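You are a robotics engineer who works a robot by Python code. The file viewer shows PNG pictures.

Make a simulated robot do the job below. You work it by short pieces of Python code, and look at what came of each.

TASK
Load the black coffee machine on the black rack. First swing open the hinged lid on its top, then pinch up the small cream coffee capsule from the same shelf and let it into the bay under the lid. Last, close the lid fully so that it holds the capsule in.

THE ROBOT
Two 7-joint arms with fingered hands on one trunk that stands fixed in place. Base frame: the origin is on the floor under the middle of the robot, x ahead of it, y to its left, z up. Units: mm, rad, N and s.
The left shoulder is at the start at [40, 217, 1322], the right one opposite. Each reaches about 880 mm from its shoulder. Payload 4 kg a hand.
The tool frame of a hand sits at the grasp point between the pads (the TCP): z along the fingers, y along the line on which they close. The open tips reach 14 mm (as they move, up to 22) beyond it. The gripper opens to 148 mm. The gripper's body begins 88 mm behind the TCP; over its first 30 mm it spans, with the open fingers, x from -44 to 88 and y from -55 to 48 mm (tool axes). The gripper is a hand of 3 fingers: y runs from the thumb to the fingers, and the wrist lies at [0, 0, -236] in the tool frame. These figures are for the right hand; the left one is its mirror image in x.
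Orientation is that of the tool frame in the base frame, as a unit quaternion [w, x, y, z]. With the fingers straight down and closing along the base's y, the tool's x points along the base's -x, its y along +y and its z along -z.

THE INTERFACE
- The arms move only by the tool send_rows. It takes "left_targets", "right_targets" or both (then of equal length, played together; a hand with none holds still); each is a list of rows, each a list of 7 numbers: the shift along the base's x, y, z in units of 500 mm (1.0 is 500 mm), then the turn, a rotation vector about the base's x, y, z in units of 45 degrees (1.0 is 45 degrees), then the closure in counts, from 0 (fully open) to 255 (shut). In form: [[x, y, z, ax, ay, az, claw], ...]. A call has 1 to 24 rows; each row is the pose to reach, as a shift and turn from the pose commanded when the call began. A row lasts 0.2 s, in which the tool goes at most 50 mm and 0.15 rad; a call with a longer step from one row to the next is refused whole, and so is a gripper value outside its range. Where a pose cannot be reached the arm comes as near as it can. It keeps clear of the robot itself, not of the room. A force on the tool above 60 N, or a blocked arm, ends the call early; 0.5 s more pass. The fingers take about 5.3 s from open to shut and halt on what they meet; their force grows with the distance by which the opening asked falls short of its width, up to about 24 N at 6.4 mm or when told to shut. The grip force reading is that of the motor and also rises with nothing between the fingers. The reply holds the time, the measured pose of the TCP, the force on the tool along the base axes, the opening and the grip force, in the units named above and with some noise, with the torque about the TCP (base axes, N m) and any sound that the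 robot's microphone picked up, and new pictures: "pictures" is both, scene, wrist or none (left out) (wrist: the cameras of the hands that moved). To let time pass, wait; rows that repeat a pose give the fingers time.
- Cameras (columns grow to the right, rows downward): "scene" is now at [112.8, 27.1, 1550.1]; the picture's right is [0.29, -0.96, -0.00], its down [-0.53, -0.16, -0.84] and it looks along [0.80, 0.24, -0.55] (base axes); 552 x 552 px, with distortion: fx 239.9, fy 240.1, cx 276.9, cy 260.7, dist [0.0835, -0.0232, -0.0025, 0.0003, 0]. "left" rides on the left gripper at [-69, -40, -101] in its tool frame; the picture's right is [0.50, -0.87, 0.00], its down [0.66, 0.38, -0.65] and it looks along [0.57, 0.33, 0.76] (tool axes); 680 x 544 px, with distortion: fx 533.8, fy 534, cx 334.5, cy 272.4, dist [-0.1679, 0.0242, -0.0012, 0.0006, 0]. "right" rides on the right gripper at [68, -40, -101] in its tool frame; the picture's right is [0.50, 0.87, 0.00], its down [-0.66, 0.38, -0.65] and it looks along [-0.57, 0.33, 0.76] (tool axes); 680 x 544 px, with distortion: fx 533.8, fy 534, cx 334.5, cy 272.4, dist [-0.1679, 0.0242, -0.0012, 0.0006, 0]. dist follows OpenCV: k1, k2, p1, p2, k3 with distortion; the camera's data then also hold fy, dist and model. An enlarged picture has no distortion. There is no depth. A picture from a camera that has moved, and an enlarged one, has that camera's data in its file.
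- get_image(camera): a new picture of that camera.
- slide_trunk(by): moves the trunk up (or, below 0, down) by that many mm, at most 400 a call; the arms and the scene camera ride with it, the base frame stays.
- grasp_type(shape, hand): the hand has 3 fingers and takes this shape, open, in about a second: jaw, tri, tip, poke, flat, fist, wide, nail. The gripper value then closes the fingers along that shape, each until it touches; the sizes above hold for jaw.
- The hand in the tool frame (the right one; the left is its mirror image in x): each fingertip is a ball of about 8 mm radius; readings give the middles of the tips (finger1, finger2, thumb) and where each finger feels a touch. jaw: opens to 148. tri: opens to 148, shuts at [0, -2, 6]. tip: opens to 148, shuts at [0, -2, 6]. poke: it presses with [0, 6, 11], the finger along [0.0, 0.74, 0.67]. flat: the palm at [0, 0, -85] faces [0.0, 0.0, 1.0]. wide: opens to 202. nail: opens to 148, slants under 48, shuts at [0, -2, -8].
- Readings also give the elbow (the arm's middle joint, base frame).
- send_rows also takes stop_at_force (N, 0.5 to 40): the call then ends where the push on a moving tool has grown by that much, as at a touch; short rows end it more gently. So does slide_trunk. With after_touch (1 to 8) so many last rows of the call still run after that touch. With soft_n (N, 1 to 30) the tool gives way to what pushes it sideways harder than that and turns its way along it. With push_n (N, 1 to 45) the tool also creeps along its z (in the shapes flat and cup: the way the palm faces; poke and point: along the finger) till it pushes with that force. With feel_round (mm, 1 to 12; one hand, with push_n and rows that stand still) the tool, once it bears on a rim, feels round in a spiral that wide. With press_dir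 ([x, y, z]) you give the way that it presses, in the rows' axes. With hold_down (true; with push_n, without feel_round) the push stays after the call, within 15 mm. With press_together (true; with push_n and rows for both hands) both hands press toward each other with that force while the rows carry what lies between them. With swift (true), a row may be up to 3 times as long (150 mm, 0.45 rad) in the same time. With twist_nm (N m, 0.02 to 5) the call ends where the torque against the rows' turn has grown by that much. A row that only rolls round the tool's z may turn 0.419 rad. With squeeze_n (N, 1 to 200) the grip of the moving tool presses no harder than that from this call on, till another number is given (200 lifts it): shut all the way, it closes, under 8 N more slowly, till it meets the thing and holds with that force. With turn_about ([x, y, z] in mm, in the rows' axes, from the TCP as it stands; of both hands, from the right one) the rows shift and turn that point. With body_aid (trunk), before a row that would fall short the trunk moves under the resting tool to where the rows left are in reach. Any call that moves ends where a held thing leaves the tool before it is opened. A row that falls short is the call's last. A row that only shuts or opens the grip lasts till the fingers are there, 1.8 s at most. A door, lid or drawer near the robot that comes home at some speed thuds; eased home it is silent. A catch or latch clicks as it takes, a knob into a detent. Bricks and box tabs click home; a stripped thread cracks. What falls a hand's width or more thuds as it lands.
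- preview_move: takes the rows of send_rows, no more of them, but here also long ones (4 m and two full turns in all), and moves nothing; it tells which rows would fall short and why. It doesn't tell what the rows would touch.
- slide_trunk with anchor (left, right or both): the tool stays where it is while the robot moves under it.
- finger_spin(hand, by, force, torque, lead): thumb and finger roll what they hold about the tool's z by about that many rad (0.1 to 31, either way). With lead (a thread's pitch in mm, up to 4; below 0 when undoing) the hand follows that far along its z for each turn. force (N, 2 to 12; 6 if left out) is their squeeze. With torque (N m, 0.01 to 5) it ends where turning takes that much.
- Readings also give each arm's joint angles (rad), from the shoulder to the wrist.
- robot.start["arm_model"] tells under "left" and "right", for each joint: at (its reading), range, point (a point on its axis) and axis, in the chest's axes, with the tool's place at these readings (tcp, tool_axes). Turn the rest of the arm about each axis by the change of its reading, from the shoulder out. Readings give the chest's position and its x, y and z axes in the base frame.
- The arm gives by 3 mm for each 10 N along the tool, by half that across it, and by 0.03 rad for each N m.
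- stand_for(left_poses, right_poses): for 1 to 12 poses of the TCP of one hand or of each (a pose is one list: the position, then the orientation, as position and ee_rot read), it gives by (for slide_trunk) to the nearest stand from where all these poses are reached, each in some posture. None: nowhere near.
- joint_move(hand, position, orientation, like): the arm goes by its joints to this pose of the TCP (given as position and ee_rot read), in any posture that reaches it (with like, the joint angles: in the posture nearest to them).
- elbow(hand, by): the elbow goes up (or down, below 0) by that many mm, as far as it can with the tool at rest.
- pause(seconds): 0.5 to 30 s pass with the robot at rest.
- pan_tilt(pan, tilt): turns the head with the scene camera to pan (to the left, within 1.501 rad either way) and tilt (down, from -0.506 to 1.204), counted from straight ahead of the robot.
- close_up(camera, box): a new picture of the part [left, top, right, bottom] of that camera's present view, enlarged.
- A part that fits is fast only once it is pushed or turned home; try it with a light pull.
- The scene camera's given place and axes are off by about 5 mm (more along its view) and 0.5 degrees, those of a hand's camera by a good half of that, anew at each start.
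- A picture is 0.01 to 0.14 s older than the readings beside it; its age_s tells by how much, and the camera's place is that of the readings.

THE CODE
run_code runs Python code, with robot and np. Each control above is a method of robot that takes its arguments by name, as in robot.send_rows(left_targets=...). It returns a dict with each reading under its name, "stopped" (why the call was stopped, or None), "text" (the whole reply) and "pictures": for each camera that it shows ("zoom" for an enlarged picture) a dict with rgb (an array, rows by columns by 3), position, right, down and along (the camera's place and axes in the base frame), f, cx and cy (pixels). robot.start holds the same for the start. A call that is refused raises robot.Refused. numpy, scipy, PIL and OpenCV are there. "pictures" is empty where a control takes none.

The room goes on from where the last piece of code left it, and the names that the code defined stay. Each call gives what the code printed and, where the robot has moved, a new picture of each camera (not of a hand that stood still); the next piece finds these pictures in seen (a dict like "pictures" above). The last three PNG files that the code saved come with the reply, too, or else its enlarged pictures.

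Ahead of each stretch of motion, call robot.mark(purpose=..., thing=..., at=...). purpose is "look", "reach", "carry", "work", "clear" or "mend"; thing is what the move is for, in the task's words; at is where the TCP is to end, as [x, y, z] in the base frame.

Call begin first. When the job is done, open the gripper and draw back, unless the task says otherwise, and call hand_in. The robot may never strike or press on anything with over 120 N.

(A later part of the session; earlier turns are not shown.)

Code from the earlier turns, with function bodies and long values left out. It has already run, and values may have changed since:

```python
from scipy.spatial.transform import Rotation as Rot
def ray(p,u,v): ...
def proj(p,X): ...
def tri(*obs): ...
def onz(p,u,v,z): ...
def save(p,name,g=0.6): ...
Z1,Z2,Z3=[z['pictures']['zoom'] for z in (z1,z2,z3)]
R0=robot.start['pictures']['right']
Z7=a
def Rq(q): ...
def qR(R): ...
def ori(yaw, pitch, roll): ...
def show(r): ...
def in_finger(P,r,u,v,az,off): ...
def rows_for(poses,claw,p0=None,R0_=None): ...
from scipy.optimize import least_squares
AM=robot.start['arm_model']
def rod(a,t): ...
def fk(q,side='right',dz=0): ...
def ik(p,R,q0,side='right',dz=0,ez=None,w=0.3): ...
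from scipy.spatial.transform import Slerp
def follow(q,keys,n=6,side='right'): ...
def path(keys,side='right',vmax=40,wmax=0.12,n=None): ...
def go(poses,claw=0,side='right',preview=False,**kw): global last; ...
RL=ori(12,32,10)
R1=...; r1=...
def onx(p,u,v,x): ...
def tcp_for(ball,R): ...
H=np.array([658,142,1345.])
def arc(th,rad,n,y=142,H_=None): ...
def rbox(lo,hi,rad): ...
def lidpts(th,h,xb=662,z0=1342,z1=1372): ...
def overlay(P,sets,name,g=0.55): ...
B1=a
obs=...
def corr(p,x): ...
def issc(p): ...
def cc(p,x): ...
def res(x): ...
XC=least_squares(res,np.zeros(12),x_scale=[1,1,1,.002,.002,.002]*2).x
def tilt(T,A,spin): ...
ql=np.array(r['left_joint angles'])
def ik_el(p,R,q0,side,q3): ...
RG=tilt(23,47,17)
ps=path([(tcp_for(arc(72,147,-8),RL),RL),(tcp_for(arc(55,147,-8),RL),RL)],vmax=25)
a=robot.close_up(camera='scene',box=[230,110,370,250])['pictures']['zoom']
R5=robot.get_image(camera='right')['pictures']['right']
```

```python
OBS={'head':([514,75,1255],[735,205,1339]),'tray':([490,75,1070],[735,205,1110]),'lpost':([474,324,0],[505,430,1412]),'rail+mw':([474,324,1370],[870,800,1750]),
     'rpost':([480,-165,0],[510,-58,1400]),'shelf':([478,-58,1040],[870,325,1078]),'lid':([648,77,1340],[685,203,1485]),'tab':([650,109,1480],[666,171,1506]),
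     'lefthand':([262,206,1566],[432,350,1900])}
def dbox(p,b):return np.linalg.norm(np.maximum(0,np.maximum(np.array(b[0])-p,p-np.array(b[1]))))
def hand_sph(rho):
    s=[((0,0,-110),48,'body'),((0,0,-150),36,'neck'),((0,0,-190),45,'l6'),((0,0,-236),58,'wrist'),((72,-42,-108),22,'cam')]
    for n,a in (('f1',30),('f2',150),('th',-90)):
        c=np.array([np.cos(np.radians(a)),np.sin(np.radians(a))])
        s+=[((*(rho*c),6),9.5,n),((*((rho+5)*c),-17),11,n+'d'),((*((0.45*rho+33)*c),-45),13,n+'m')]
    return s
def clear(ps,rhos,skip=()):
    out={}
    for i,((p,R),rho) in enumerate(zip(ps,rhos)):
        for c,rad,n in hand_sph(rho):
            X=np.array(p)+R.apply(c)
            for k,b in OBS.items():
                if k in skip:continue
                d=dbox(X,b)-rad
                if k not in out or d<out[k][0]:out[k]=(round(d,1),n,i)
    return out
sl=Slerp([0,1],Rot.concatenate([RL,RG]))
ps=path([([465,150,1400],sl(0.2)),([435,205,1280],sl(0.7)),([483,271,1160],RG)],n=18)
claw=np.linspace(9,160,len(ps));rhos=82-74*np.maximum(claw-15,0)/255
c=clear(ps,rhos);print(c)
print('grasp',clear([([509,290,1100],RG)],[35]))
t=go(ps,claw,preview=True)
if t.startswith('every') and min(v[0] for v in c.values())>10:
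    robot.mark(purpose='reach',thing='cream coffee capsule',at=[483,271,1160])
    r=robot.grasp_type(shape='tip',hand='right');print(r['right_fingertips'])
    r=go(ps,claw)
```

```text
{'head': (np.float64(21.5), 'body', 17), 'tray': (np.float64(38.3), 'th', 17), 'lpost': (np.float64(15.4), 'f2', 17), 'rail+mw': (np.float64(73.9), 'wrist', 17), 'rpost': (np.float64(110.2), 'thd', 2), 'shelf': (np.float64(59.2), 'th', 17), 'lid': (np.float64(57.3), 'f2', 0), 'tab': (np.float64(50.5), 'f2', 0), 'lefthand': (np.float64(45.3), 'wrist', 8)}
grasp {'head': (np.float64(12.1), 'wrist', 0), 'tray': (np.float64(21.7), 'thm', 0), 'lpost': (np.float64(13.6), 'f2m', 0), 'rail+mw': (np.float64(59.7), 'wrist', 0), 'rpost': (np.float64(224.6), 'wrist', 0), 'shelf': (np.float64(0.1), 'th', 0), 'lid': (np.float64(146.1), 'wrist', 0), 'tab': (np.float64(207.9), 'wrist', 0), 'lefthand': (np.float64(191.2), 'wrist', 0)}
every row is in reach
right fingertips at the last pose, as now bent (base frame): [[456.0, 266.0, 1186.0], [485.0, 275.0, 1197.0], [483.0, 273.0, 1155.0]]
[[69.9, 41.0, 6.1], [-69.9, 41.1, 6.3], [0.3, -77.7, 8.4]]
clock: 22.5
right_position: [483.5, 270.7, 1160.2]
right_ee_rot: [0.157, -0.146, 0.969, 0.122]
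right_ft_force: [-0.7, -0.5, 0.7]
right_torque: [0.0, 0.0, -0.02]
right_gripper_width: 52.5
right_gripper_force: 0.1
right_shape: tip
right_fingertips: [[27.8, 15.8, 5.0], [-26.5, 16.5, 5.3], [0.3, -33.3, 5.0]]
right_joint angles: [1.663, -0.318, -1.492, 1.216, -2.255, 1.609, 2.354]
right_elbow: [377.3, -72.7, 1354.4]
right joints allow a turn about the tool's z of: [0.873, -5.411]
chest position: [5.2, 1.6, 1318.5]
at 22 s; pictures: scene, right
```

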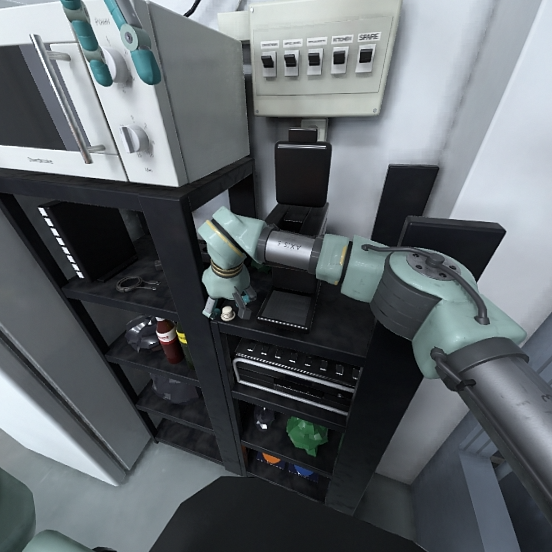

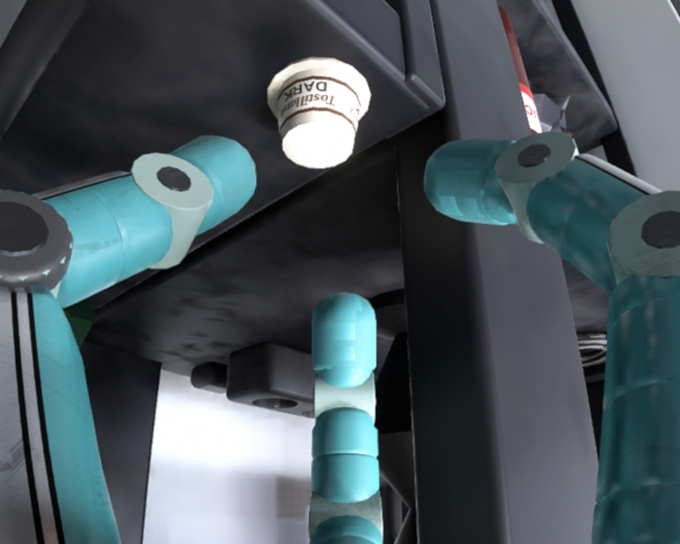

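```python
R6=seen['right'];r6=r
a=robot.close_up(camera='right',box=[245,50,395,175])['pictures']['zoom'];save(a,'a.png',1.6);C1=a
a=robot.close_up(camera='scene',box=[175,190,325,340])['pictures']['zoom'];save(a,'b.png',0.7);C2=a
print(R6['position'])
tips=np.array(r6['right_position'])+Rq(r6['right_ee_rot']).apply(r6['right_fingertips'])
print(proj(R6,tips),proj(cc(R6,XC),tips))
print('f1 distal',in_finger(R6,r6,534,155,30,9),'mid',in_finger(R6,r6,664,229,30,10))
print('th distal',in_finger(R6,r6,174,179,-90,9),'mid',in_finger(R6,r6,17,227,-90,11))
```

```text
[ 405.5  189.4 1221.9]
[[447.551 180.845]
 [333.021 323.5  ]
 [203.317 178.921]] [[451.208 181.163]
 [334.053 325.565]
 [202.664 178.708]]
f1 distal [ 43.467  25.096 -12.972] mid [ 52.399  30.253 -44.455]
th distal [  0.    -39.231 -12.5  ] mid [  0.    -57.065 -42.482]
at 22 s; pictures: a.png, b.png
```

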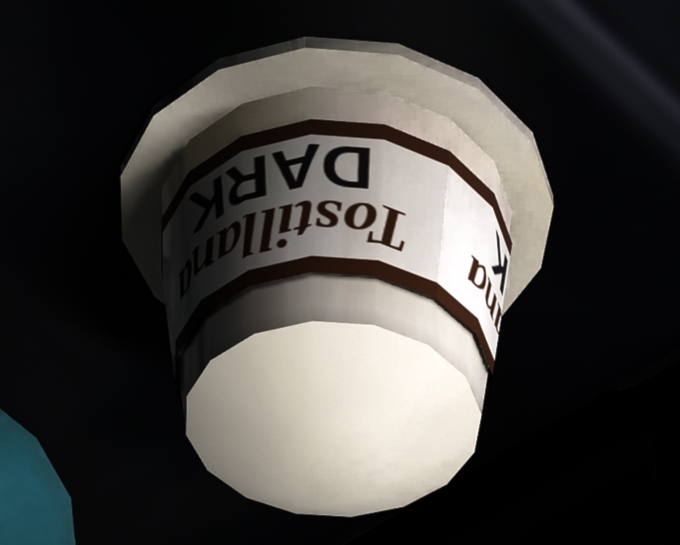

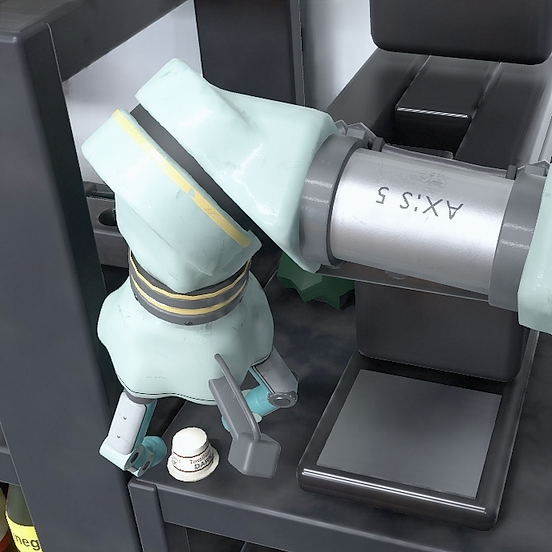

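```python
def tipsw(r):return np.array(r['right_position'])+Rq(r['right_ee_rot']).apply(r['right_fingertips'])
known=[]
for P_,rr,uv in [(R6,r6,[(463,180),(344,323),(221,172)]),(R1,r1,[(435,311),(346,406),(340,228)]),(R0,robot.start,[(668,74),(343,426),(19,75)])]:
    for X,q in zip(tipsw(rr),uv):known.append((P_,q,X))
obs[5]=[(Z7,286,241),(Z3,355,305),(C1,333,419)]
obs[10]=[(Z7,186,317),(Z3,543,212),(R6,444,104)]
obs[11]=[(Z7,228,320),(Z3,475,180),(R6,409,75)]
def res(x):
    e=list(x[:3]/[4,4,8])+list(x[3:6]/0.008)+list(x[6:9]/[2.5,2.5,4])+list(x[9:]/0.004)
    for o in obs:
        oo=[(cc(p,x),u,v) for p,u,v in o];X,_=tri(*oo)
        for k in oo:
            c,d=ray(*k);e+=list(np.cross(X-c,d)/0.7)
    for p,q,X in known:
        c,d=ray(cc(p,x),*q);e+=list(np.cross(X-c,d)/0.7)
    return e
XC=least_squares(res,np.zeros(12),x_scale=[1,1,1,.002,.002,.002]*2).x;print(XC)
for o in obs:print(tri(*[(cc(p,XC),u,v) for p,u,v in o]))
print([ (proj(cc(p,XC),X)[0]-q).round() for p,q,X in known])
top=tri(*[(cc(p,XC),u,v) for p,u,v in obs[5]])[0]
C=cc(C1,XC)
def circ(pts):
    pts=np.array(pts)[:,:2];s=least_squares(lambda c:np.linalg.norm(pts-c[:2],axis=1)-c[2],[*pts.mean(0),15]);return s.x
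print('top',circ([onz(C,*q,top[2]) for q in [(186,432),(192,391),(226,354),(320,321),(374,323),(432,347),(469,384),(482,413),(474,461),(443,494),(352,517),(301,514),(208,471)]]))
for h in (22,24,26,28):
    print(h,circ([onz(C,*q,top[2]-h) for q in [(121,232),(121,178),(155,113),(231,57),(306,37),(398,43),(478,79),(533,134),(553,207),(541,264)]]))
print('post back edge',[ (lambda o,d:o+d*(326-o[1])/d[1])(*ray(cc(R6,XC),*q)) for q in [(397,150),(404,300),(417,540),(431,120),(470,400),(490,540)]])
```

```text
[ -0.522  -1.839 -11.677   0.001  -0.004   0.005  -3.044   0.393   3.191   0.004   0.002  -0.001]
(array([ 513.321,  177.063, 1277.642]), [0.1, 0.2, 0.2])
(array([ 513.155,  136.872, 1277.4  ]), [0.2, 0.3, 0.1])
(array([ 513.387,   97.328, 1277.303]), [0.3, 0.4, 0.7])
(array([ 519.971,   96.928, 1320.519]), [0.2, 0.1, 0.3])
(array([ 521.488,  177.347, 1320.204]), [0.4, 0.4])
(array([ 508.192,  286.915, 1104.792]), [0.1, 0.1, 0.1])
(array([ 505.187,  189.486, 1111.207]), [0.1, 0.1])
(array([ 507.944,   80.585, 1106.997]), [0.2, 0.2])
(array([ 608.094,   81.26 , 1112.265]), [0.2, 0.2])
(array([ 611.156,  191.779, 1109.219]), [0.3, 0.3])
(array([ 478.775,  322.817, 1078.754]), [0.6, 0.2, 0.4])
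(array([ 479.596,  302.602, 1080.731]), [0.6, 0.5, 0.8])
[array([-0., -1.]), array([-1.,  2.]), array([-9.,  4.]), array([ 3., -1.]), array([-3., -2.]), array([ 4., -0.]), array([6., 5.]), array([-0., -7.]), array([1., 2.])]
top [508.552 287.719  11.937]
22 [508.242 287.129  18.307]
24 [509.668 288.543  18.572]
26 [511.094 289.957  18.837]
28 [512.52  291.37   19.102]
post back edge [array([ 503.458,  326.   , 1085.732]), array([ 504.654,  326.   , 1149.212]), array([ 504.105,  326.   , 1224.667]), array([ 486.834,  326.   , 1080.159]), array([ 483.543,  326.   , 1186.758]), array([ 480.907,  326.   , 1225.003])]
at 22 s; pictures: none, as the robot has not moved
```

```python
G=np.array([507.0,286.3,1104.0])
ps=path([(G,RG)],vmax=12)
t=go(ps,160,preview=True)
if t.startswith('every'):
    robot.mark(purpose='reach',thing='cream coffee capsule',at=G.tolist())
    r=go(ps,160,stop_at_force=6,pictures='wrist')
    save(r['pictures']['right'],'a.png',1)
    if not r['stopped'] and 'right_touch' not in r:
        r=go([(G,RG)]*2,255,squeeze_n=4)
    a=robot.close_up(camera='scene',box=[180,260,280,350])['pictures']['zoom'];save(a,'b.png',0.8)
```

```text
every row is in reach
right fingertips at the last pose, as now bent (base frame): [[476.0, 296.0, 1093.0], [526.0, 309.0, 1112.0], [517.0, 257.0, 1093.0]]
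clock: 25.6
right_position: [505.3, 287.4, 1102.8]
right_ee_rot: [0.157, -0.146, 0.969, 0.123]
right_ft_force: [-0.1, -0.4, -0.1]
right_torque: [-0.01, 0.0, -0.02]
right_gripper_width: 56.4
right_gripper_force: 0.0
right_shape: tip
right_fingertips: [[30.6, 17.6, 6.5], [-30.7, 18.4, 6.0], [-0.6, -36.2, 5.6]]
right_joint angles: [1.555, -0.38, -1.541, 1.051, -2.281, 1.506, 2.299]
right_elbow: [370.2, -53.0, 1320.0]
right joints allow a turn about the tool's z of: [0.873, -5.411]
chest position: [5.3, 3.8, 1320.9]
clock: 27.6
right_position: [505.3, 287.3, 1103.0]
right_ee_rot: [0.157, -0.146, 0.969, 0.122]
right_ft_force: [-0.6, -0.4, 0.1]
right_mean force: [-0.15, 0.16, 0.14]
right_torque: [0.02, -0.02, 0.01]
right_gripper_width: 25.9
right_gripper_force: 4.2
right_shape: tip
right_fingertips: [[17.6, 10.7, 4.6], [-17.5, 8.6, 6.4], [-0.8, -20.6, 4.7]]
right_touch: [[12.8, 5.3, 7.4], [-10.5, 6.8, 4.9], [1.0, -15.6, 7.7]]
right_joint angles: [1.555, -0.38, -1.541, 1.051, -2.281, 1.506, 2.299]
right_elbow: [370.2, -53.0, 1320.0]
right joints allow a turn about the tool's z of: [0.873, -5.411]
chest position: [5.2, 3.7, 1320.9]
at 28 s; pictures: scene, right, a.png, b.png
```

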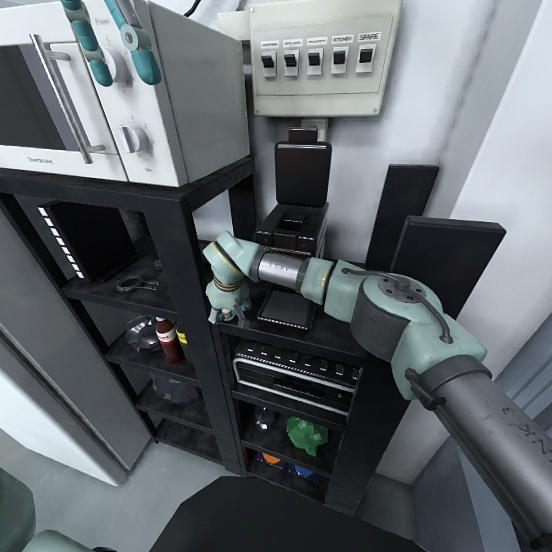

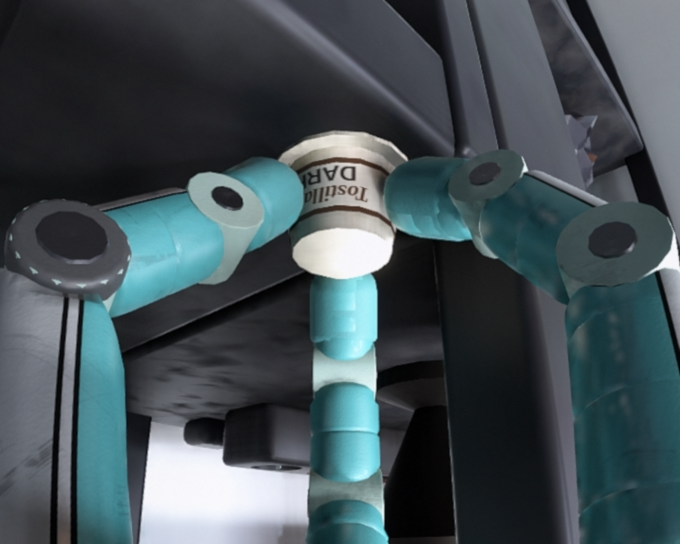

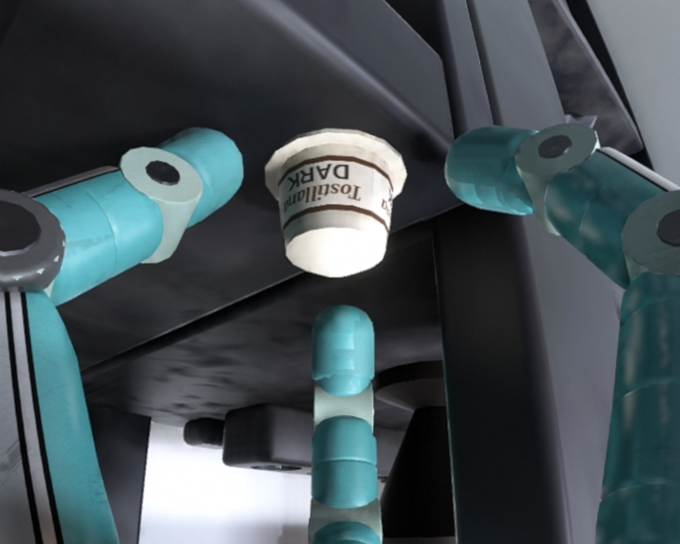

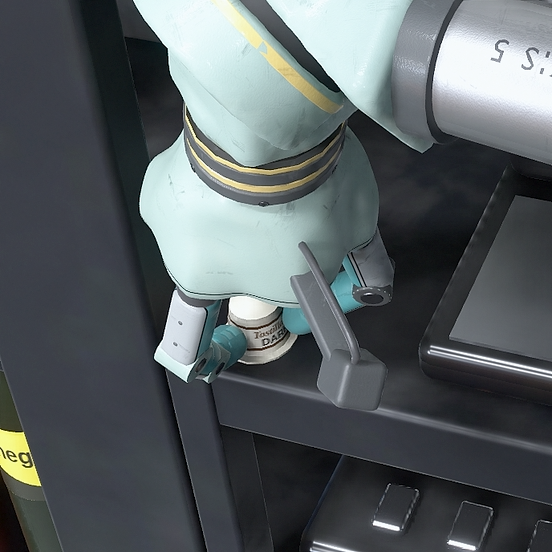

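```python
for n,q in [('BL',(200,334)),('BR',(326,348)),('FL',(162,389)),('FR',(293,404))]:
    print(n,onz(cc(B1,XC),*q,1338))
def hand_sph(rho):
    s=[((0,0,-110),48,'body'),((0,0,-150),36,'neck'),((0,0,-190),45,'l6'),((0,0,-236),58,'wrist'),((72,-42,-108),22,'cam')]
    for n,a in (('f1',30),('f2',150),('th',-90)):
        c=np.array([np.cos(np.radians(a)),np.sin(np.radians(a))])
        s+=[((*(rho*c),6),9.5,n),((*((rho+13)*c),-13),11,n+'d'),((*((0.45*rho+45)*c),-43),13,n+'m')]
    return s
E=np.array([558,134,1388.])
ps=path([([499,281,1135],RG),([470,252,1225],RG),([462,205,1350],RG),([505,160,1398],RG),(E,RG)],vmax=28)
c=clear(ps,[21]*len(ps),skip=('shelf',));print(len(ps),c)
t=go(ps,255,preview=True)
if t.startswith('every') and min(v[0] for v in c.values())>8:
    robot.mark(purpose='carry',thing='cream coffee capsule',at=E.tolist())
    r=go(ps,255)
    a=robot.close_up(camera='scene',box=[250,160,340,250])['pictures']['zoom'];save(a,'a.png',0.7);D1=a
    R7=robot.get_image(camera='right')['pictures']['right'];save(R7,'b.png',0.55);r7=r
```

```text
BL [ 590.078  159.531 1338.   ]
BR [ 590.525  112.733 1338.   ]
FL [ 542.193  159.589 1338.   ]
FR [ 543.247  114.272 1338.   ]
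17 {'head': (np.float64(15.1), 'wrist', 0), 'tray': (np.float64(23.0), 'thm', 0), 'lpost': (np.float64(12.3), 'f2m', 1), 'rail+mw': (np.float64(58.5), 'f2m', 7), 'rpost': (np.float64(96.3), 'cam', 16), 'lid': (np.float64(54.3), 'f2m', 16), 'tab': (np.float64(63.0), 'f2m', 16), 'lefthand': (np.float64(3.2), 'wrist', 9)}
every row is in reach
right fingertips at the last pose, as now bent (base frame): [[539.0, 141.0, 1380.0], [571.0, 148.0, 1390.0], [564.0, 117.0, 1380.0]]
at 28 s; pictures: scene
```

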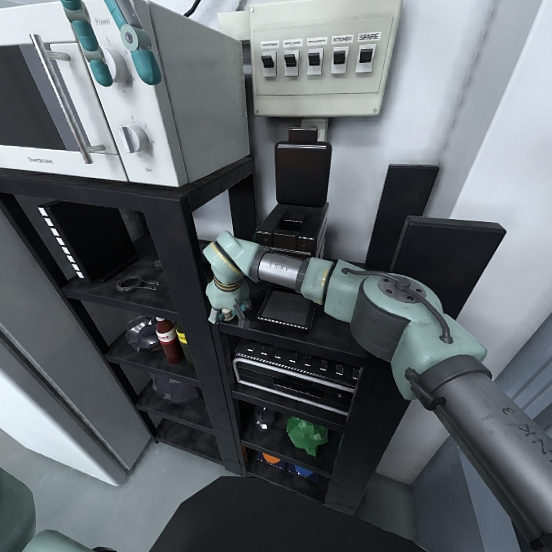

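```python
ps=path([([499,281,1135],RG),([468,246,1222],RG),([460,182,1340],RG),([503,148,1396],RG),(E,RG)],vmax=28)
c=clear(ps,[21]*len(ps),skip=('shelf',));print(len(ps),c)
t=go(ps,255,preview=True)
if t.startswith('every') and min(v[0] for v in c.values())>8:
    robot.mark(purpose='carry',thing='cream coffee capsule',at=E.tolist())
    r=go(ps,255)
    a=robot.close_up(camera='scene',box=[250,160,340,250])['pictures']['zoom'];save(a,'a.png',0.7);D1=a
    R7=robot.get_image(camera='right')['pictures']['right'];save(R7,'b.png',0.55);r7=r
```

```text
17 {'head': (np.float64(15.1), 'wrist', 0), 'tray': (np.float64(23.1), 'thm', 0), 'lpost': (np.float64(12.3), 'f2m', 1), 'rail+mw': (np.float64(59.5), 'wrist', 1), 'rpost': (np.float64(96.3), 'cam', 16), 'lid': (np.float64(54.3), 'f2m', 16), 'tab': (np.float64(63.0), 'f2m', 16), 'lefthand': (np.float64(26.5), 'wrist', 8)}
every row is in reach
right fingertips at the last pose, as now bent (base frame): [[539.0, 141.0, 1380.0], [571.0, 148.0, 1390.0], [564.0, 117.0, 1380.0]]
clock: 31.4
right_position: [557.7, 135.0, 1386.6]
right_ee_rot: [0.156, -0.145, 0.969, 0.123]
right_ft_force: [0.6, 0.0, 0.2]
right_torque: [-0.02, -0.02, -0.01]
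right_gripper_width: 25.3
right_gripper_force: 3.4
right_shape: tip
right_fingertips: [[17.6, 10.7, 4.6], [-16.6, 8.6, 6.1], [-0.8, -20.6, 4.7]]
right_touch: [[12.4, 6.4, 8.5], [-10.4, 7.4, 5.3], [0.9, -15.6, 8.6]]
right_joint angles: [2.063, -0.091, -1.401, 0.942, -1.957, 1.894, 1.782]
right_elbow: [356.2, -152.0, 1494.7]
right joints allow a turn about the tool's z of: [1.222, -4.712]
chest position: [5.8, 0.4, 1320.9]
at 31 s; pictures: scene, right, a.png, b.png
```

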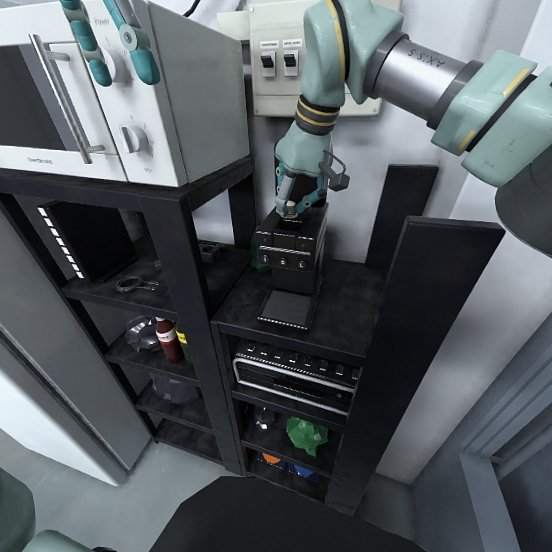

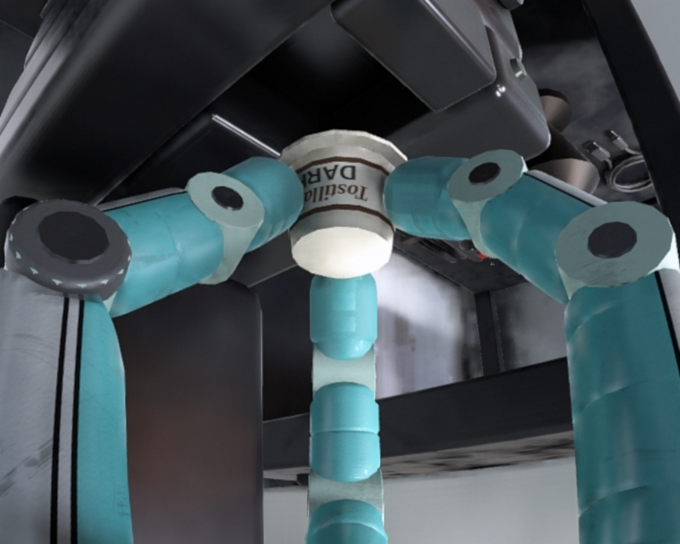

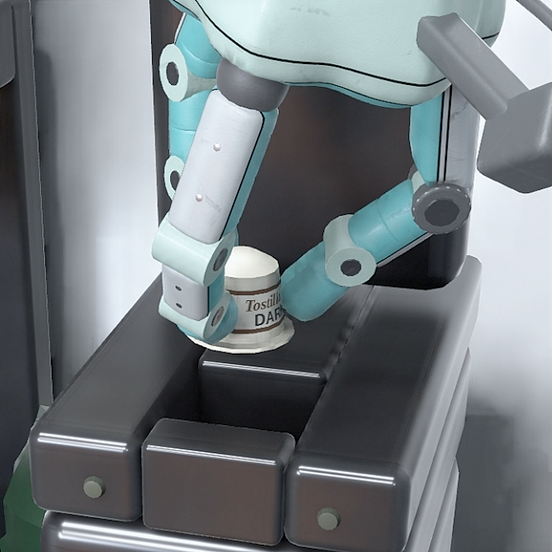

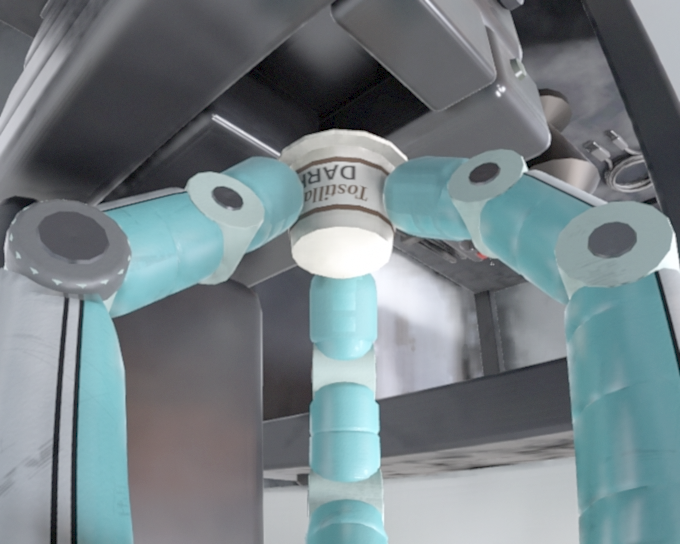

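```python
a=robot.close_up(camera='right',box=[170,0,540,296])['pictures']['zoom'];save(a,'a.png',0.5);D2=a
Pc=cc(R7,XC);Sc=cc(D1,XC)
print('led',tri((Pc,518,66),(Sc,93,487)))
print('back hl R',tri((Pc,214,117),(Sc,320,374)))
print('front FL',tri((Pc,437,111),(Sc,162,419)),'FR',tri((Pc,332,12),(Sc,293,435)))
ct=tri((Pc,342,253),(Sc,247,263));print('cap top',ct,ct[0]-r7['right_position'])
for z in (1336,1339):
    print(z,[onz(Pc,*q,z) for q in [(437,111),(335,17),(385,65),(214,117),(278,155),(218,110),(250,68),(400,128)]])
print('rim',[circ([onz(Pc,*q,ct[0][2]-h) for q in [(279,160),(284,149),(306,136),(335,129),(365,132),(391,141),(407,156)]]) for h in (22,24)])
```

```text
led (array([ 521.147,  177.065, 1319.484]), [0.8, 0.8])
back hl R (array([ 593.016,  115.312, 1338.077]), [0.1, 0.1])
front FL (array([ 542.942,  159.508, 1337.483]), [0.2, 0.2]) FR (array([ 542.358,  113.455, 1337.775]), [0.6, 0.6])
cap top (array([ 559.638,  135.259, 1389.083]), [0.1, 0.1]) [1.938 0.259 2.483]
1336 [array([ 543.596,  160.643, 1336.   ]), array([ 543.528,  115.317, 1336.   ]), array([ 544.151,  136.062, 1336.   ]), array([ 594.983,  116.416, 1336.   ]), array([ 594.474,  142.407, 1336.   ]), array([ 591.621,  115.432, 1336.   ]), array([ 571.875,  111.579, 1336.   ]), array([ 556.55 ,  159.318, 1336.   ])]
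1339 [array([ 542.056,  157.787, 1339.   ]), array([ 541.99 ,  113.656, 1339.   ]), array([ 542.596,  133.854, 1339.   ]), array([ 592.087,  114.726, 1339.   ]), array([ 591.592,  140.032, 1339.   ]), array([ 588.814,  113.768, 1339.   ]), array([ 569.589,  110.017, 1339.   ]), array([ 554.668,  156.497, 1339.   ])]
rim [array([558.353, 134.357,  17.141]), array([560.123, 136.342,  17.556])]
at 31 s; pictures: a.png
```

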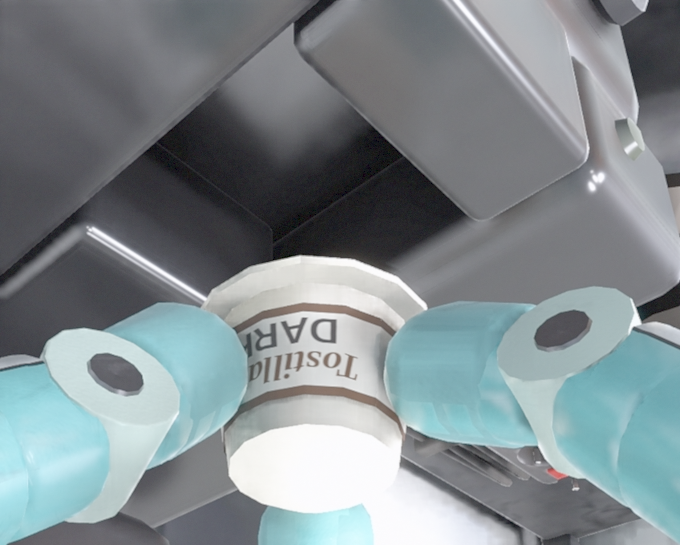

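```python
E2=np.array([564.8,135.4,1358.0])
ps=path([([564,135.3,1374],RG),(E2,RG)],vmax=7)
robot.mark(purpose='carry',thing='cream coffee capsule',at=E2.tolist())
r=go(ps,255,stop_at_force=4)
a=robot.close_up(camera='scene',box=[250,160,340,250])['pictures']['zoom'];save(a,'a.png',0.6)
a=robot.close_up(camera='right',box=[170,50,540,346])['pictures']['zoom'];save(a,'b.png',0.5)
```

```text
clock: 33.2
right_position: [564.5, 135.7, 1357.9]
right_ee_rot: [0.156, -0.145, 0.969, 0.124]
right_ft_force: [0.7, 0.3, 0.6]
right_torque: [0.02, 0.02, 0.02]
right_gripper_width: 25.3
right_gripper_force: 4.0
right_shape: tip
right_fingertips: [[17.6, 10.7, 4.6], [-16.6, 8.6, 6.1], [-0.8, -20.6, 4.7]]
right_touch: [[13.2, 5.6, 8.0], [-11.1, 6.2, 6.0], [0.6, -14.8, 7.1]]
right_joint angles: [2.005, -0.073, -1.405, 1.005, -1.977, 1.841, 1.838]
right_elbow: [365.6, -159.9, 1480.1]
right joints allow a turn about the tool's z of: [1.222, -4.712]
chest position: [5.7, 0.2, 1320.9]
at 33 s; pictures: scene, right, a.png, b.png
```

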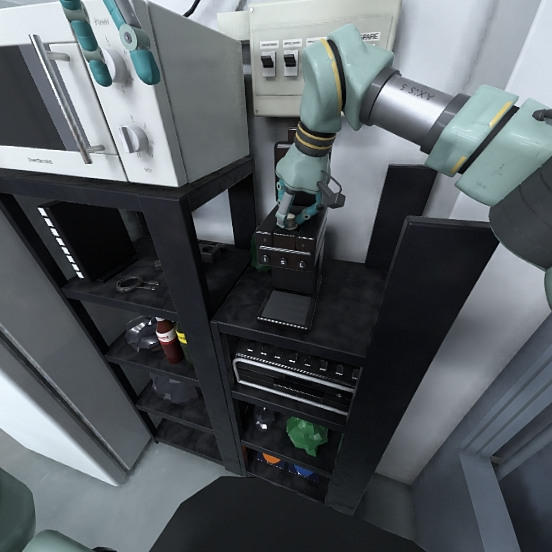

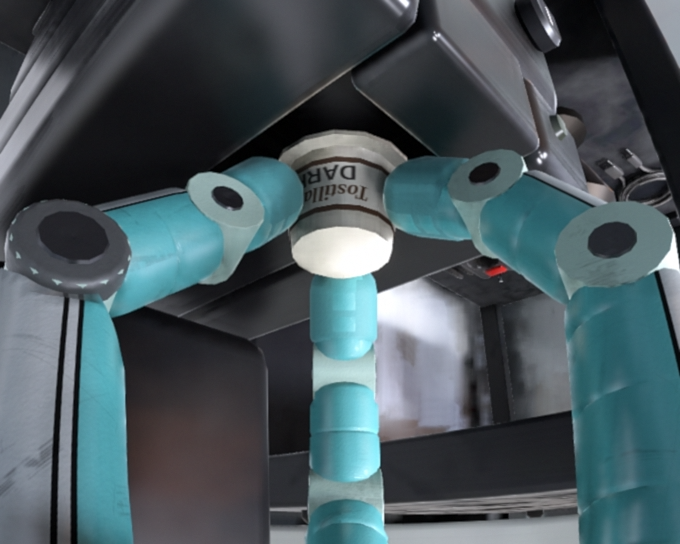

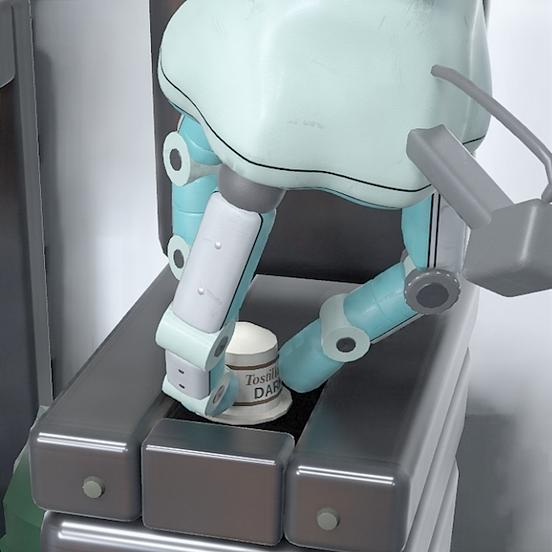

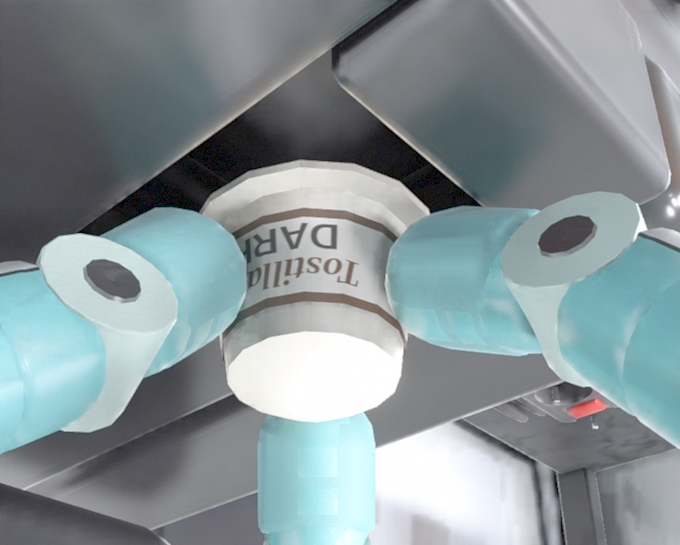

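```python
robot.mark(purpose='clear',thing='cream coffee capsule',at=E2.tolist())
r=go([(E2,RG)]*2,192)
a=robot.close_up(camera='scene',box=[250,160,340,250])['pictures']['zoom'];save(a,'a.png',0.6);F1=a
a=robot.close_up(camera='right',box=[170,0,540,296])['pictures']['zoom'];save(a,'b.png',0.5);F2=a
```

```text
clock: 34.6
right_position: [564.4, 136.0, 1358.2]
right_ee_rot: [0.156, -0.145, 0.969, 0.124]
right_ft_force: [0.7, 0.3, 0.6]
right_mean force: [0.1, -0.02, 0.27]
right_torque: [-0.03, -0.02, 0.01]
right_gripper_width: 35.6
right_gripper_force: 0.1
right_shape: tip
right_fingertips: [[21.2, 13.4, 5.8], [-22.4, 12.7, 6.1], [-0.4, -26.3, 5.6]]
right_touch: [[25.0, 8.8, 14.1], -, -]
right_joint angles: [2.007, -0.073, -1.407, 1.004, -1.977, 1.841, 1.838]
right_elbow: [365.6, -159.9, 1480.1]
right joints allow a turn about the tool's z of: [1.222, -4.712]
chest position: [5.7, 0.3, 1320.9]
at 35 s; pictures: scene, right, a.png, b.png
```

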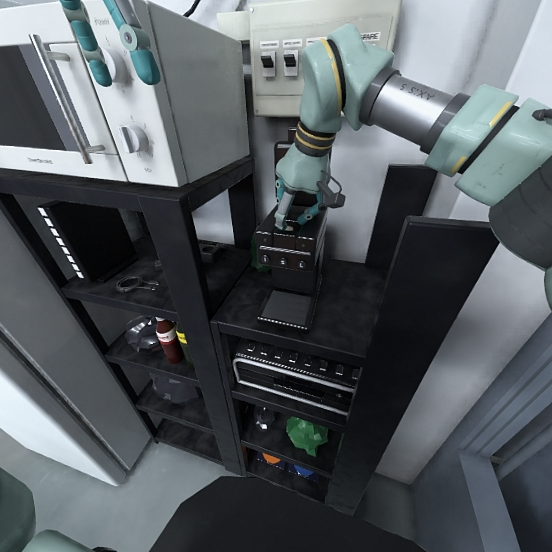

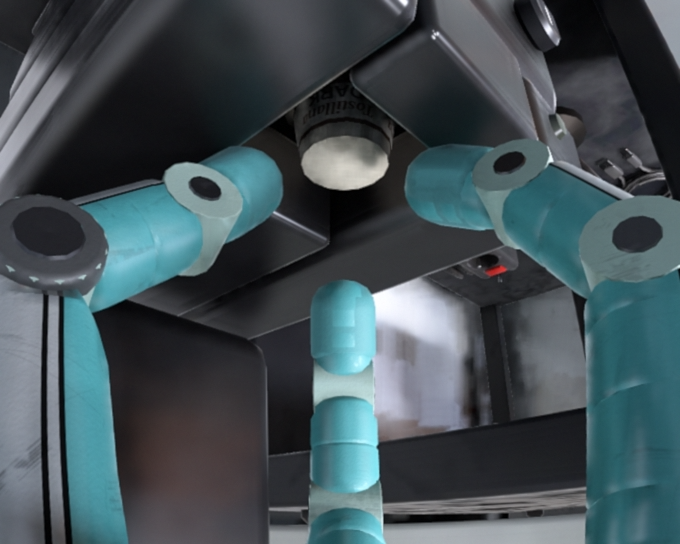

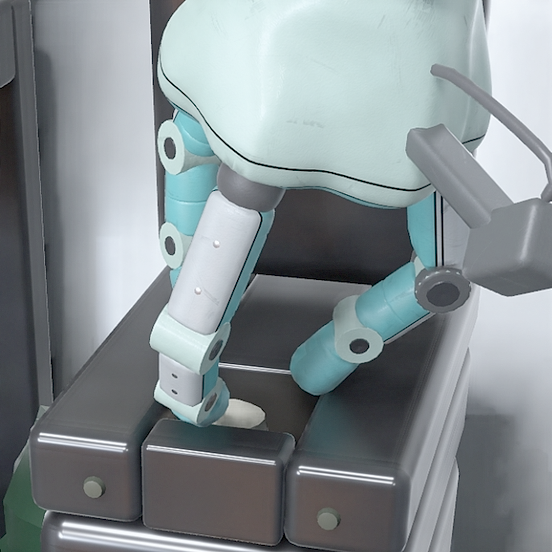

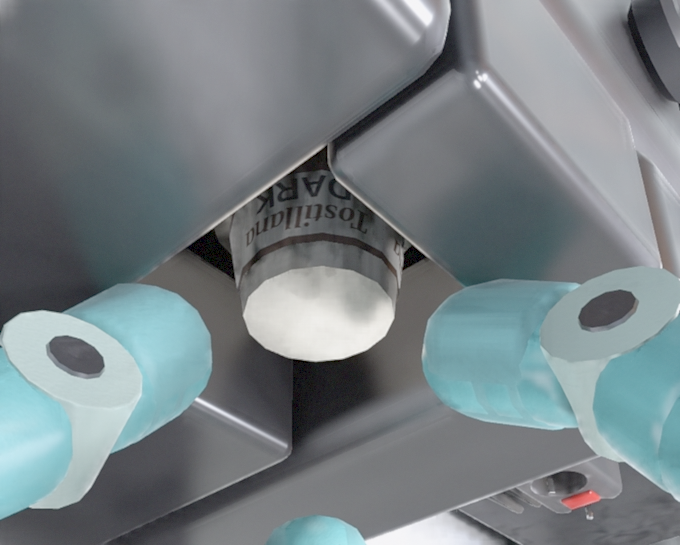

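```python
print('capsule top',tri((cc(F1,XC),234,416),(cc(F2,XC),319,314)))
def hook_ori(yaw,pitch):
    z=ori(yaw,pitch,0).apply([0,0,1]);f=np.array([1,0,0.])-z[0]*z;f/=np.linalg.norm(f);g=np.cross(z,f)
    a=np.radians(150);x=np.cos(a)*f-np.sin(a)*g;y=np.sin(a)*f+np.cos(a)*g
    return Rot.from_matrix(np.stack([x,y,z],1))
RH=hook_ori(25,44);F2T=np.array([-36.5,21,6.])
def tcp2(b,R=None):return np.array(b,float)-(RH if R is None else R).apply(F2T)
H=np.array([658,137,1345.])
sl=Slerp([0,1],Rot.concatenate([RG,RH]));print(np.degrees((RH*RG.inv()).magnitude()))
E3=tcp2([678,137,1526])
ps=path([([560,135,1395],sl(0.12)),([572,140,1485],sl(0.75)),(E3,RH)],vmax=25)
claw=np.linspace(192,138,len(ps));rhos=82-74*claw/255
c=clear(ps[2:],rhos[2:]);print(len(ps),E3,c)
t=go(ps+[(tcp2(arc(th,151,24,137)),RH) for th in (88,60,30,10,-2)],list(claw)+[138]*5,preview=True)
if t.startswith('every') and min(v[0] for v in c.values())>5:
    robot.mark(purpose='reach',thing='hinged lid of the coffee machine',at=E3.tolist())
    r=go(ps,claw)
    a=robot.close_up(camera='scene',box=[230,110,370,250])['pictures']['zoom'];overlay(cc(a,XC),[s-[0,4,0] for s in lidpts(88,H)],'a.png')
    R8=robot.get_image(camera='right')['pictures']['right'];overlay(cc(R8,XC),[s-[0,4,0] for s in lidpts(88,H)],'b.png');print(tipsw(r))
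```

```text
capsule top (array([ 568.224,  140.639, 1329.452]), [0.2, 0.2])
58.05348632008057
12 [ 642.158  146.241 1505.043] {'head': (np.float64(42.7), 'th', 0), 'tray': (np.float64(271.7), 'th', 0), 'lpost': (np.float64(158.2), 'f1d', 3), 'rail+mw': (np.float64(118.8), 'f1m', 9), 'rpost': (np.float64(108.2), 'cam', 0), 'shelf': (np.float64(303.7), 'th', 0), 'lid': (np.float64(8.3), 'th', 9), 'tab': (np.float64(4.8), 'f2', 7), 'lefthand': (np.float64(80.1), 'cam', 7)}
right hand would fall short: row 16, 17 (row 16: joint 5, 7 at its end (1 is at the shoulder); short by 28.0 mm and 0.017 rad; another posture of the arm reaches the last pose; with body_aid the robot looks for a place from which the rows are in reach)
right fingertips at the last pose, as now bent (base frame): [[463.0, 172.0, 1340.0], [493.0, 141.0, 1354.0], [463.0, 131.0, 1322.0]]
at 35 s; pictures: scene
```

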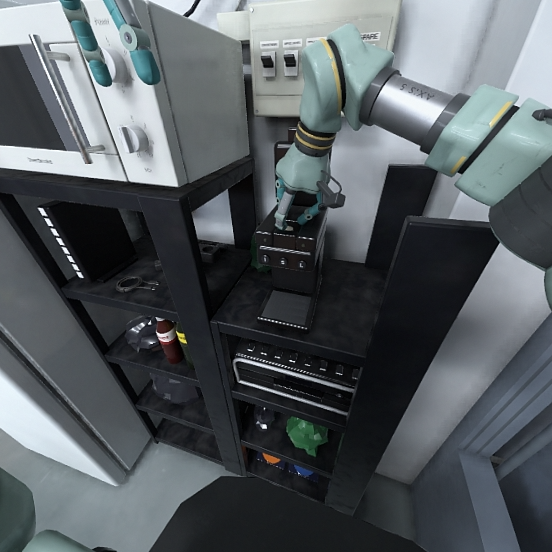

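```python
RE=ori(20,55,35);slh=Slerp([0,1],Rot.concatenate([RH,RE]))
def close_pose(th,rad=151,n=24):
    R=slh(np.clip((80-th)/65,0,1));return tcp2(arc(th,rad,n,137),R),R
E3=tcp2([678,137,1526])
ps=path([([560,135,1395],sl(0.12)),([572,140,1496],sl(0.75)),(E3,RH)],vmax=25)
claw=np.linspace(192,138,len(ps));rhos=82-74*claw/255
c=clear(ps[2:],rhos[2:]);print(len(ps),E3,c)
t=go(ps+[close_pose(th) for th in (88,60,30,10,-2)],list(claw)+[138]*5,preview=True)
if t.startswith('every') and min(v[0] for v in c.values())>5:
    robot.mark(purpose='reach',thing='hinged lid of the coffee machine',at=E3.tolist())
    r=go(ps,claw,squeeze_n=200)
    a=robot.close_up(camera='scene',box=[230,110,370,250])['pictures']['zoom'];overlay(cc(a,XC),[s-[0,4,0] for s in lidpts(88,H)],'a.png')
    R8=robot.get_image(camera='right')['pictures']['right'];overlay(cc(R8,XC),[s-[0,4,0] for s in lidpts(88,H)],'b.png');print(tipsw(r))
```

```text
12 [ 642.158  146.241 1505.043] {'head': (np.float64(43.1), 'th', 0), 'tray': (np.float64(272.1), 'th', 0), 'lpost': (np.float64(160.6), 'f1d', 2), 'rail+mw': (np.float64(118.8), 'f1m', 9), 'rpost': (np.float64(108.3), 'cam', 0), 'shelf': (np.float64(304.1), 'th', 0), 'lid': (np.float64(8.3), 'th', 9), 'tab': (np.float64(8.1), 'f2', 7), 'lefthand': (np.float64(78.8), 'cam', 7)}
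every row is in reach
right fingertips at the last pose, as now bent (base frame): [[455.0, 148.0, 1334.0], [492.0, 134.0, 1355.0], [467.0, 105.0, 1331.0]]
clock: 38.4
right_position: [640.0, 145.5, 1507.4]
right_ee_rot: [0.278, 0.307, 0.869, 0.272]
right_ft_force: [-0.5, 0.5, 0.6]
right_torque: [0.02, -0.02, 0.0]
right_gripper_width: 67.7
right_gripper_force: 0.1
right_shape: tip
right_fingertips: [[36.0, 21.0, 5.4], [-36.5, 21.0, 5.7], [-0.9, -41.6, 6.3]]
right_joint angles: [2.171, -0.239, -1.3, 0.564, -2.19, 1.663, 2.63]
right_elbow: [324.4, -103.6, 1525.2]
right joints allow a turn about the tool's z of: [0.349, -5.585]
chest position: [5.5, 0.4, 1320.9]
[[ 627.874  185.705 1505.762]
 [ 675.714  136.181 1528.458]
 [ 628.79   119.173 1476.541]]
at 38 s; pictures: scene, right, a.png, b.png
```

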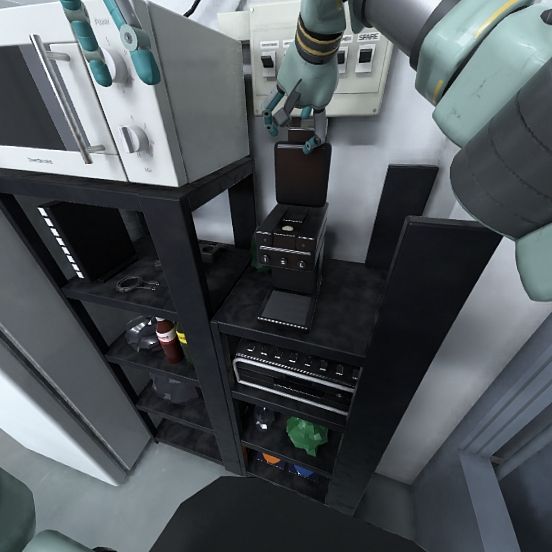

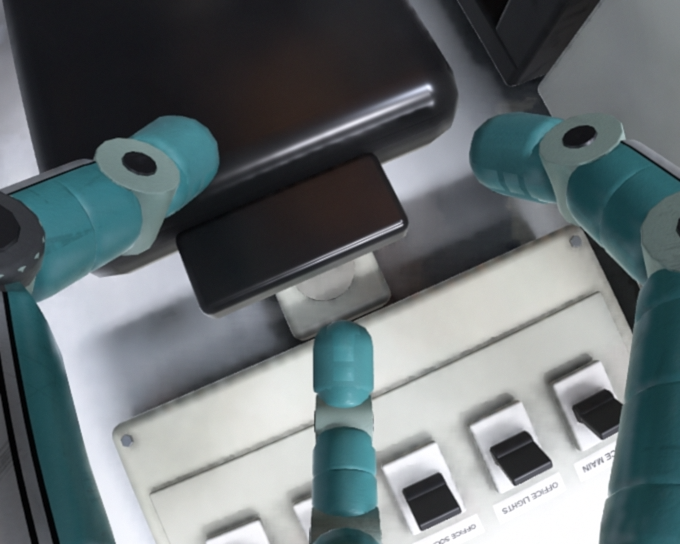

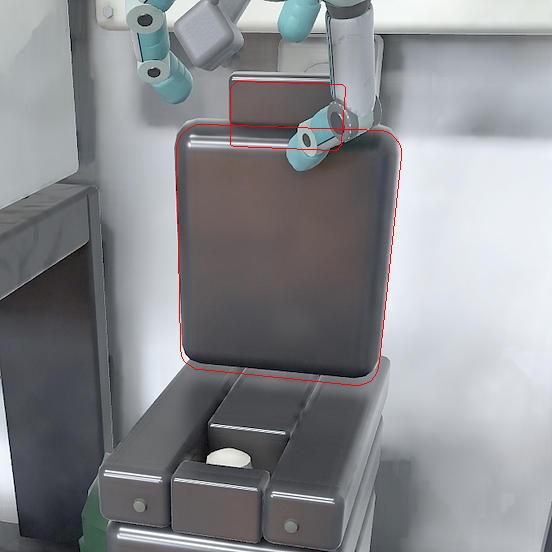

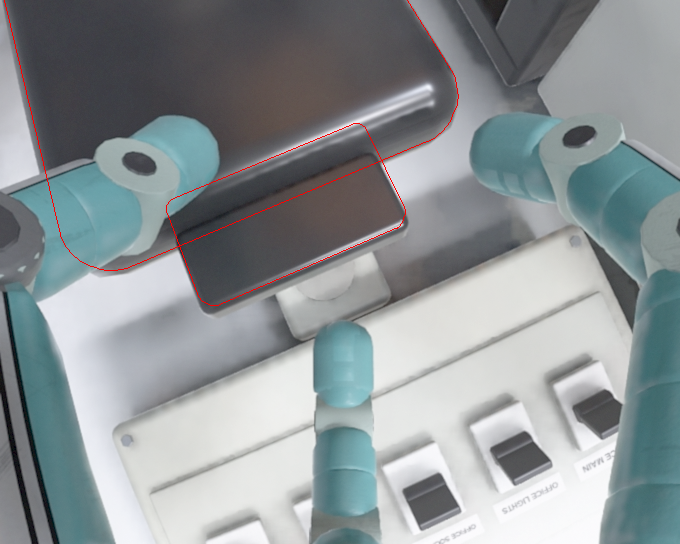

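```python
H=np.array([659,137,1347.])
def close_pose(th,rad=151.5,n=21.5):
    R=slh(np.clip((80-th)/65,0,1));return tcp2(arc(th,rad,n,137),R),R
ps=[(tcp2([680,137,1520]),RH),(tcp2([681,137,1510]),RH),(tcp2([680,137,1501]),RH),(tcp2([677,137,1498]),RH)]+[close_pose(th,151) for th in (86,84,82,80)]
robot.mark(purpose='work',thing='hinged lid of the coffee machine',at=close_pose(0)[0].tolist())
r=go(ps,138,stop_at_force=10,pictures='wrist');save(r['pictures']['right'],'a.png',0.7)
if not r['stopped'] and 'right_touch' in r and np.linalg.norm(r['right_ft_force'])<6:
    ps=[close_pose(th) for th in (78,75,71,66,61,56,51,46,41,36,31,26,22,18,15,13)]
    r=go(ps,138)
```

```text
clock: 41.8
right_position: [616.1, 146.3, 1479.3]
right_ee_rot: [0.278, 0.307, 0.869, 0.272]
right_ft_force: [1.3, 0.1, -0.6]
right_torque: [-0.02, 0.04, 0.05]
right_gripper_width: 67.5
right_gripper_force: 0.1
right_shape: tip
right_fingertips: [[36.0, 21.0, 5.4], [-36.5, 21.0, 5.7], [-0.9, -41.6, 6.3]]
right_touch: [-, [-30.8, 17.6, 1.3], -]
right_joint angles: [2.107, -0.12, -1.286, 0.932, -2.285, 1.709, 2.848]
right_elbow: [343.4, -143.9, 1512.5]
right joints allow a turn about the tool's z of: [0.175, -5.934]
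chest position: [5.8, 0.2, 1320.5]
clock: 45.5
right_position: [477.9, 127.7, 1381.8]
right_ee_rot: [0.267, 0.126, 0.946, 0.138]
right_ft_force: [-0.5, 0.9, 0.2]
right_torque: [0.02, -0.03, -0.01]
right_gripper_width: 67.5
right_gripper_force: 0.1
right_shape: tip
right_fingertips: [[36.0, 21.0, 5.4], [-36.5, 21.0, 5.7], [-0.9, -41.6, 6.3]]
right_touch: [-, [-31.2, 17.9, 10.2], -]
right_joint angles: [2.121, 0.016, -1.377, 1.597, -2.218, 1.908, 2.854]
right_elbow: [347.4, -196.6, 1517.3]
right joints allow a turn about the tool's z of: [0.524, -5.934]
chest position: [5.7, 1.2, 1320.3]
at 45 s; pictures: scene, right, a.png
```

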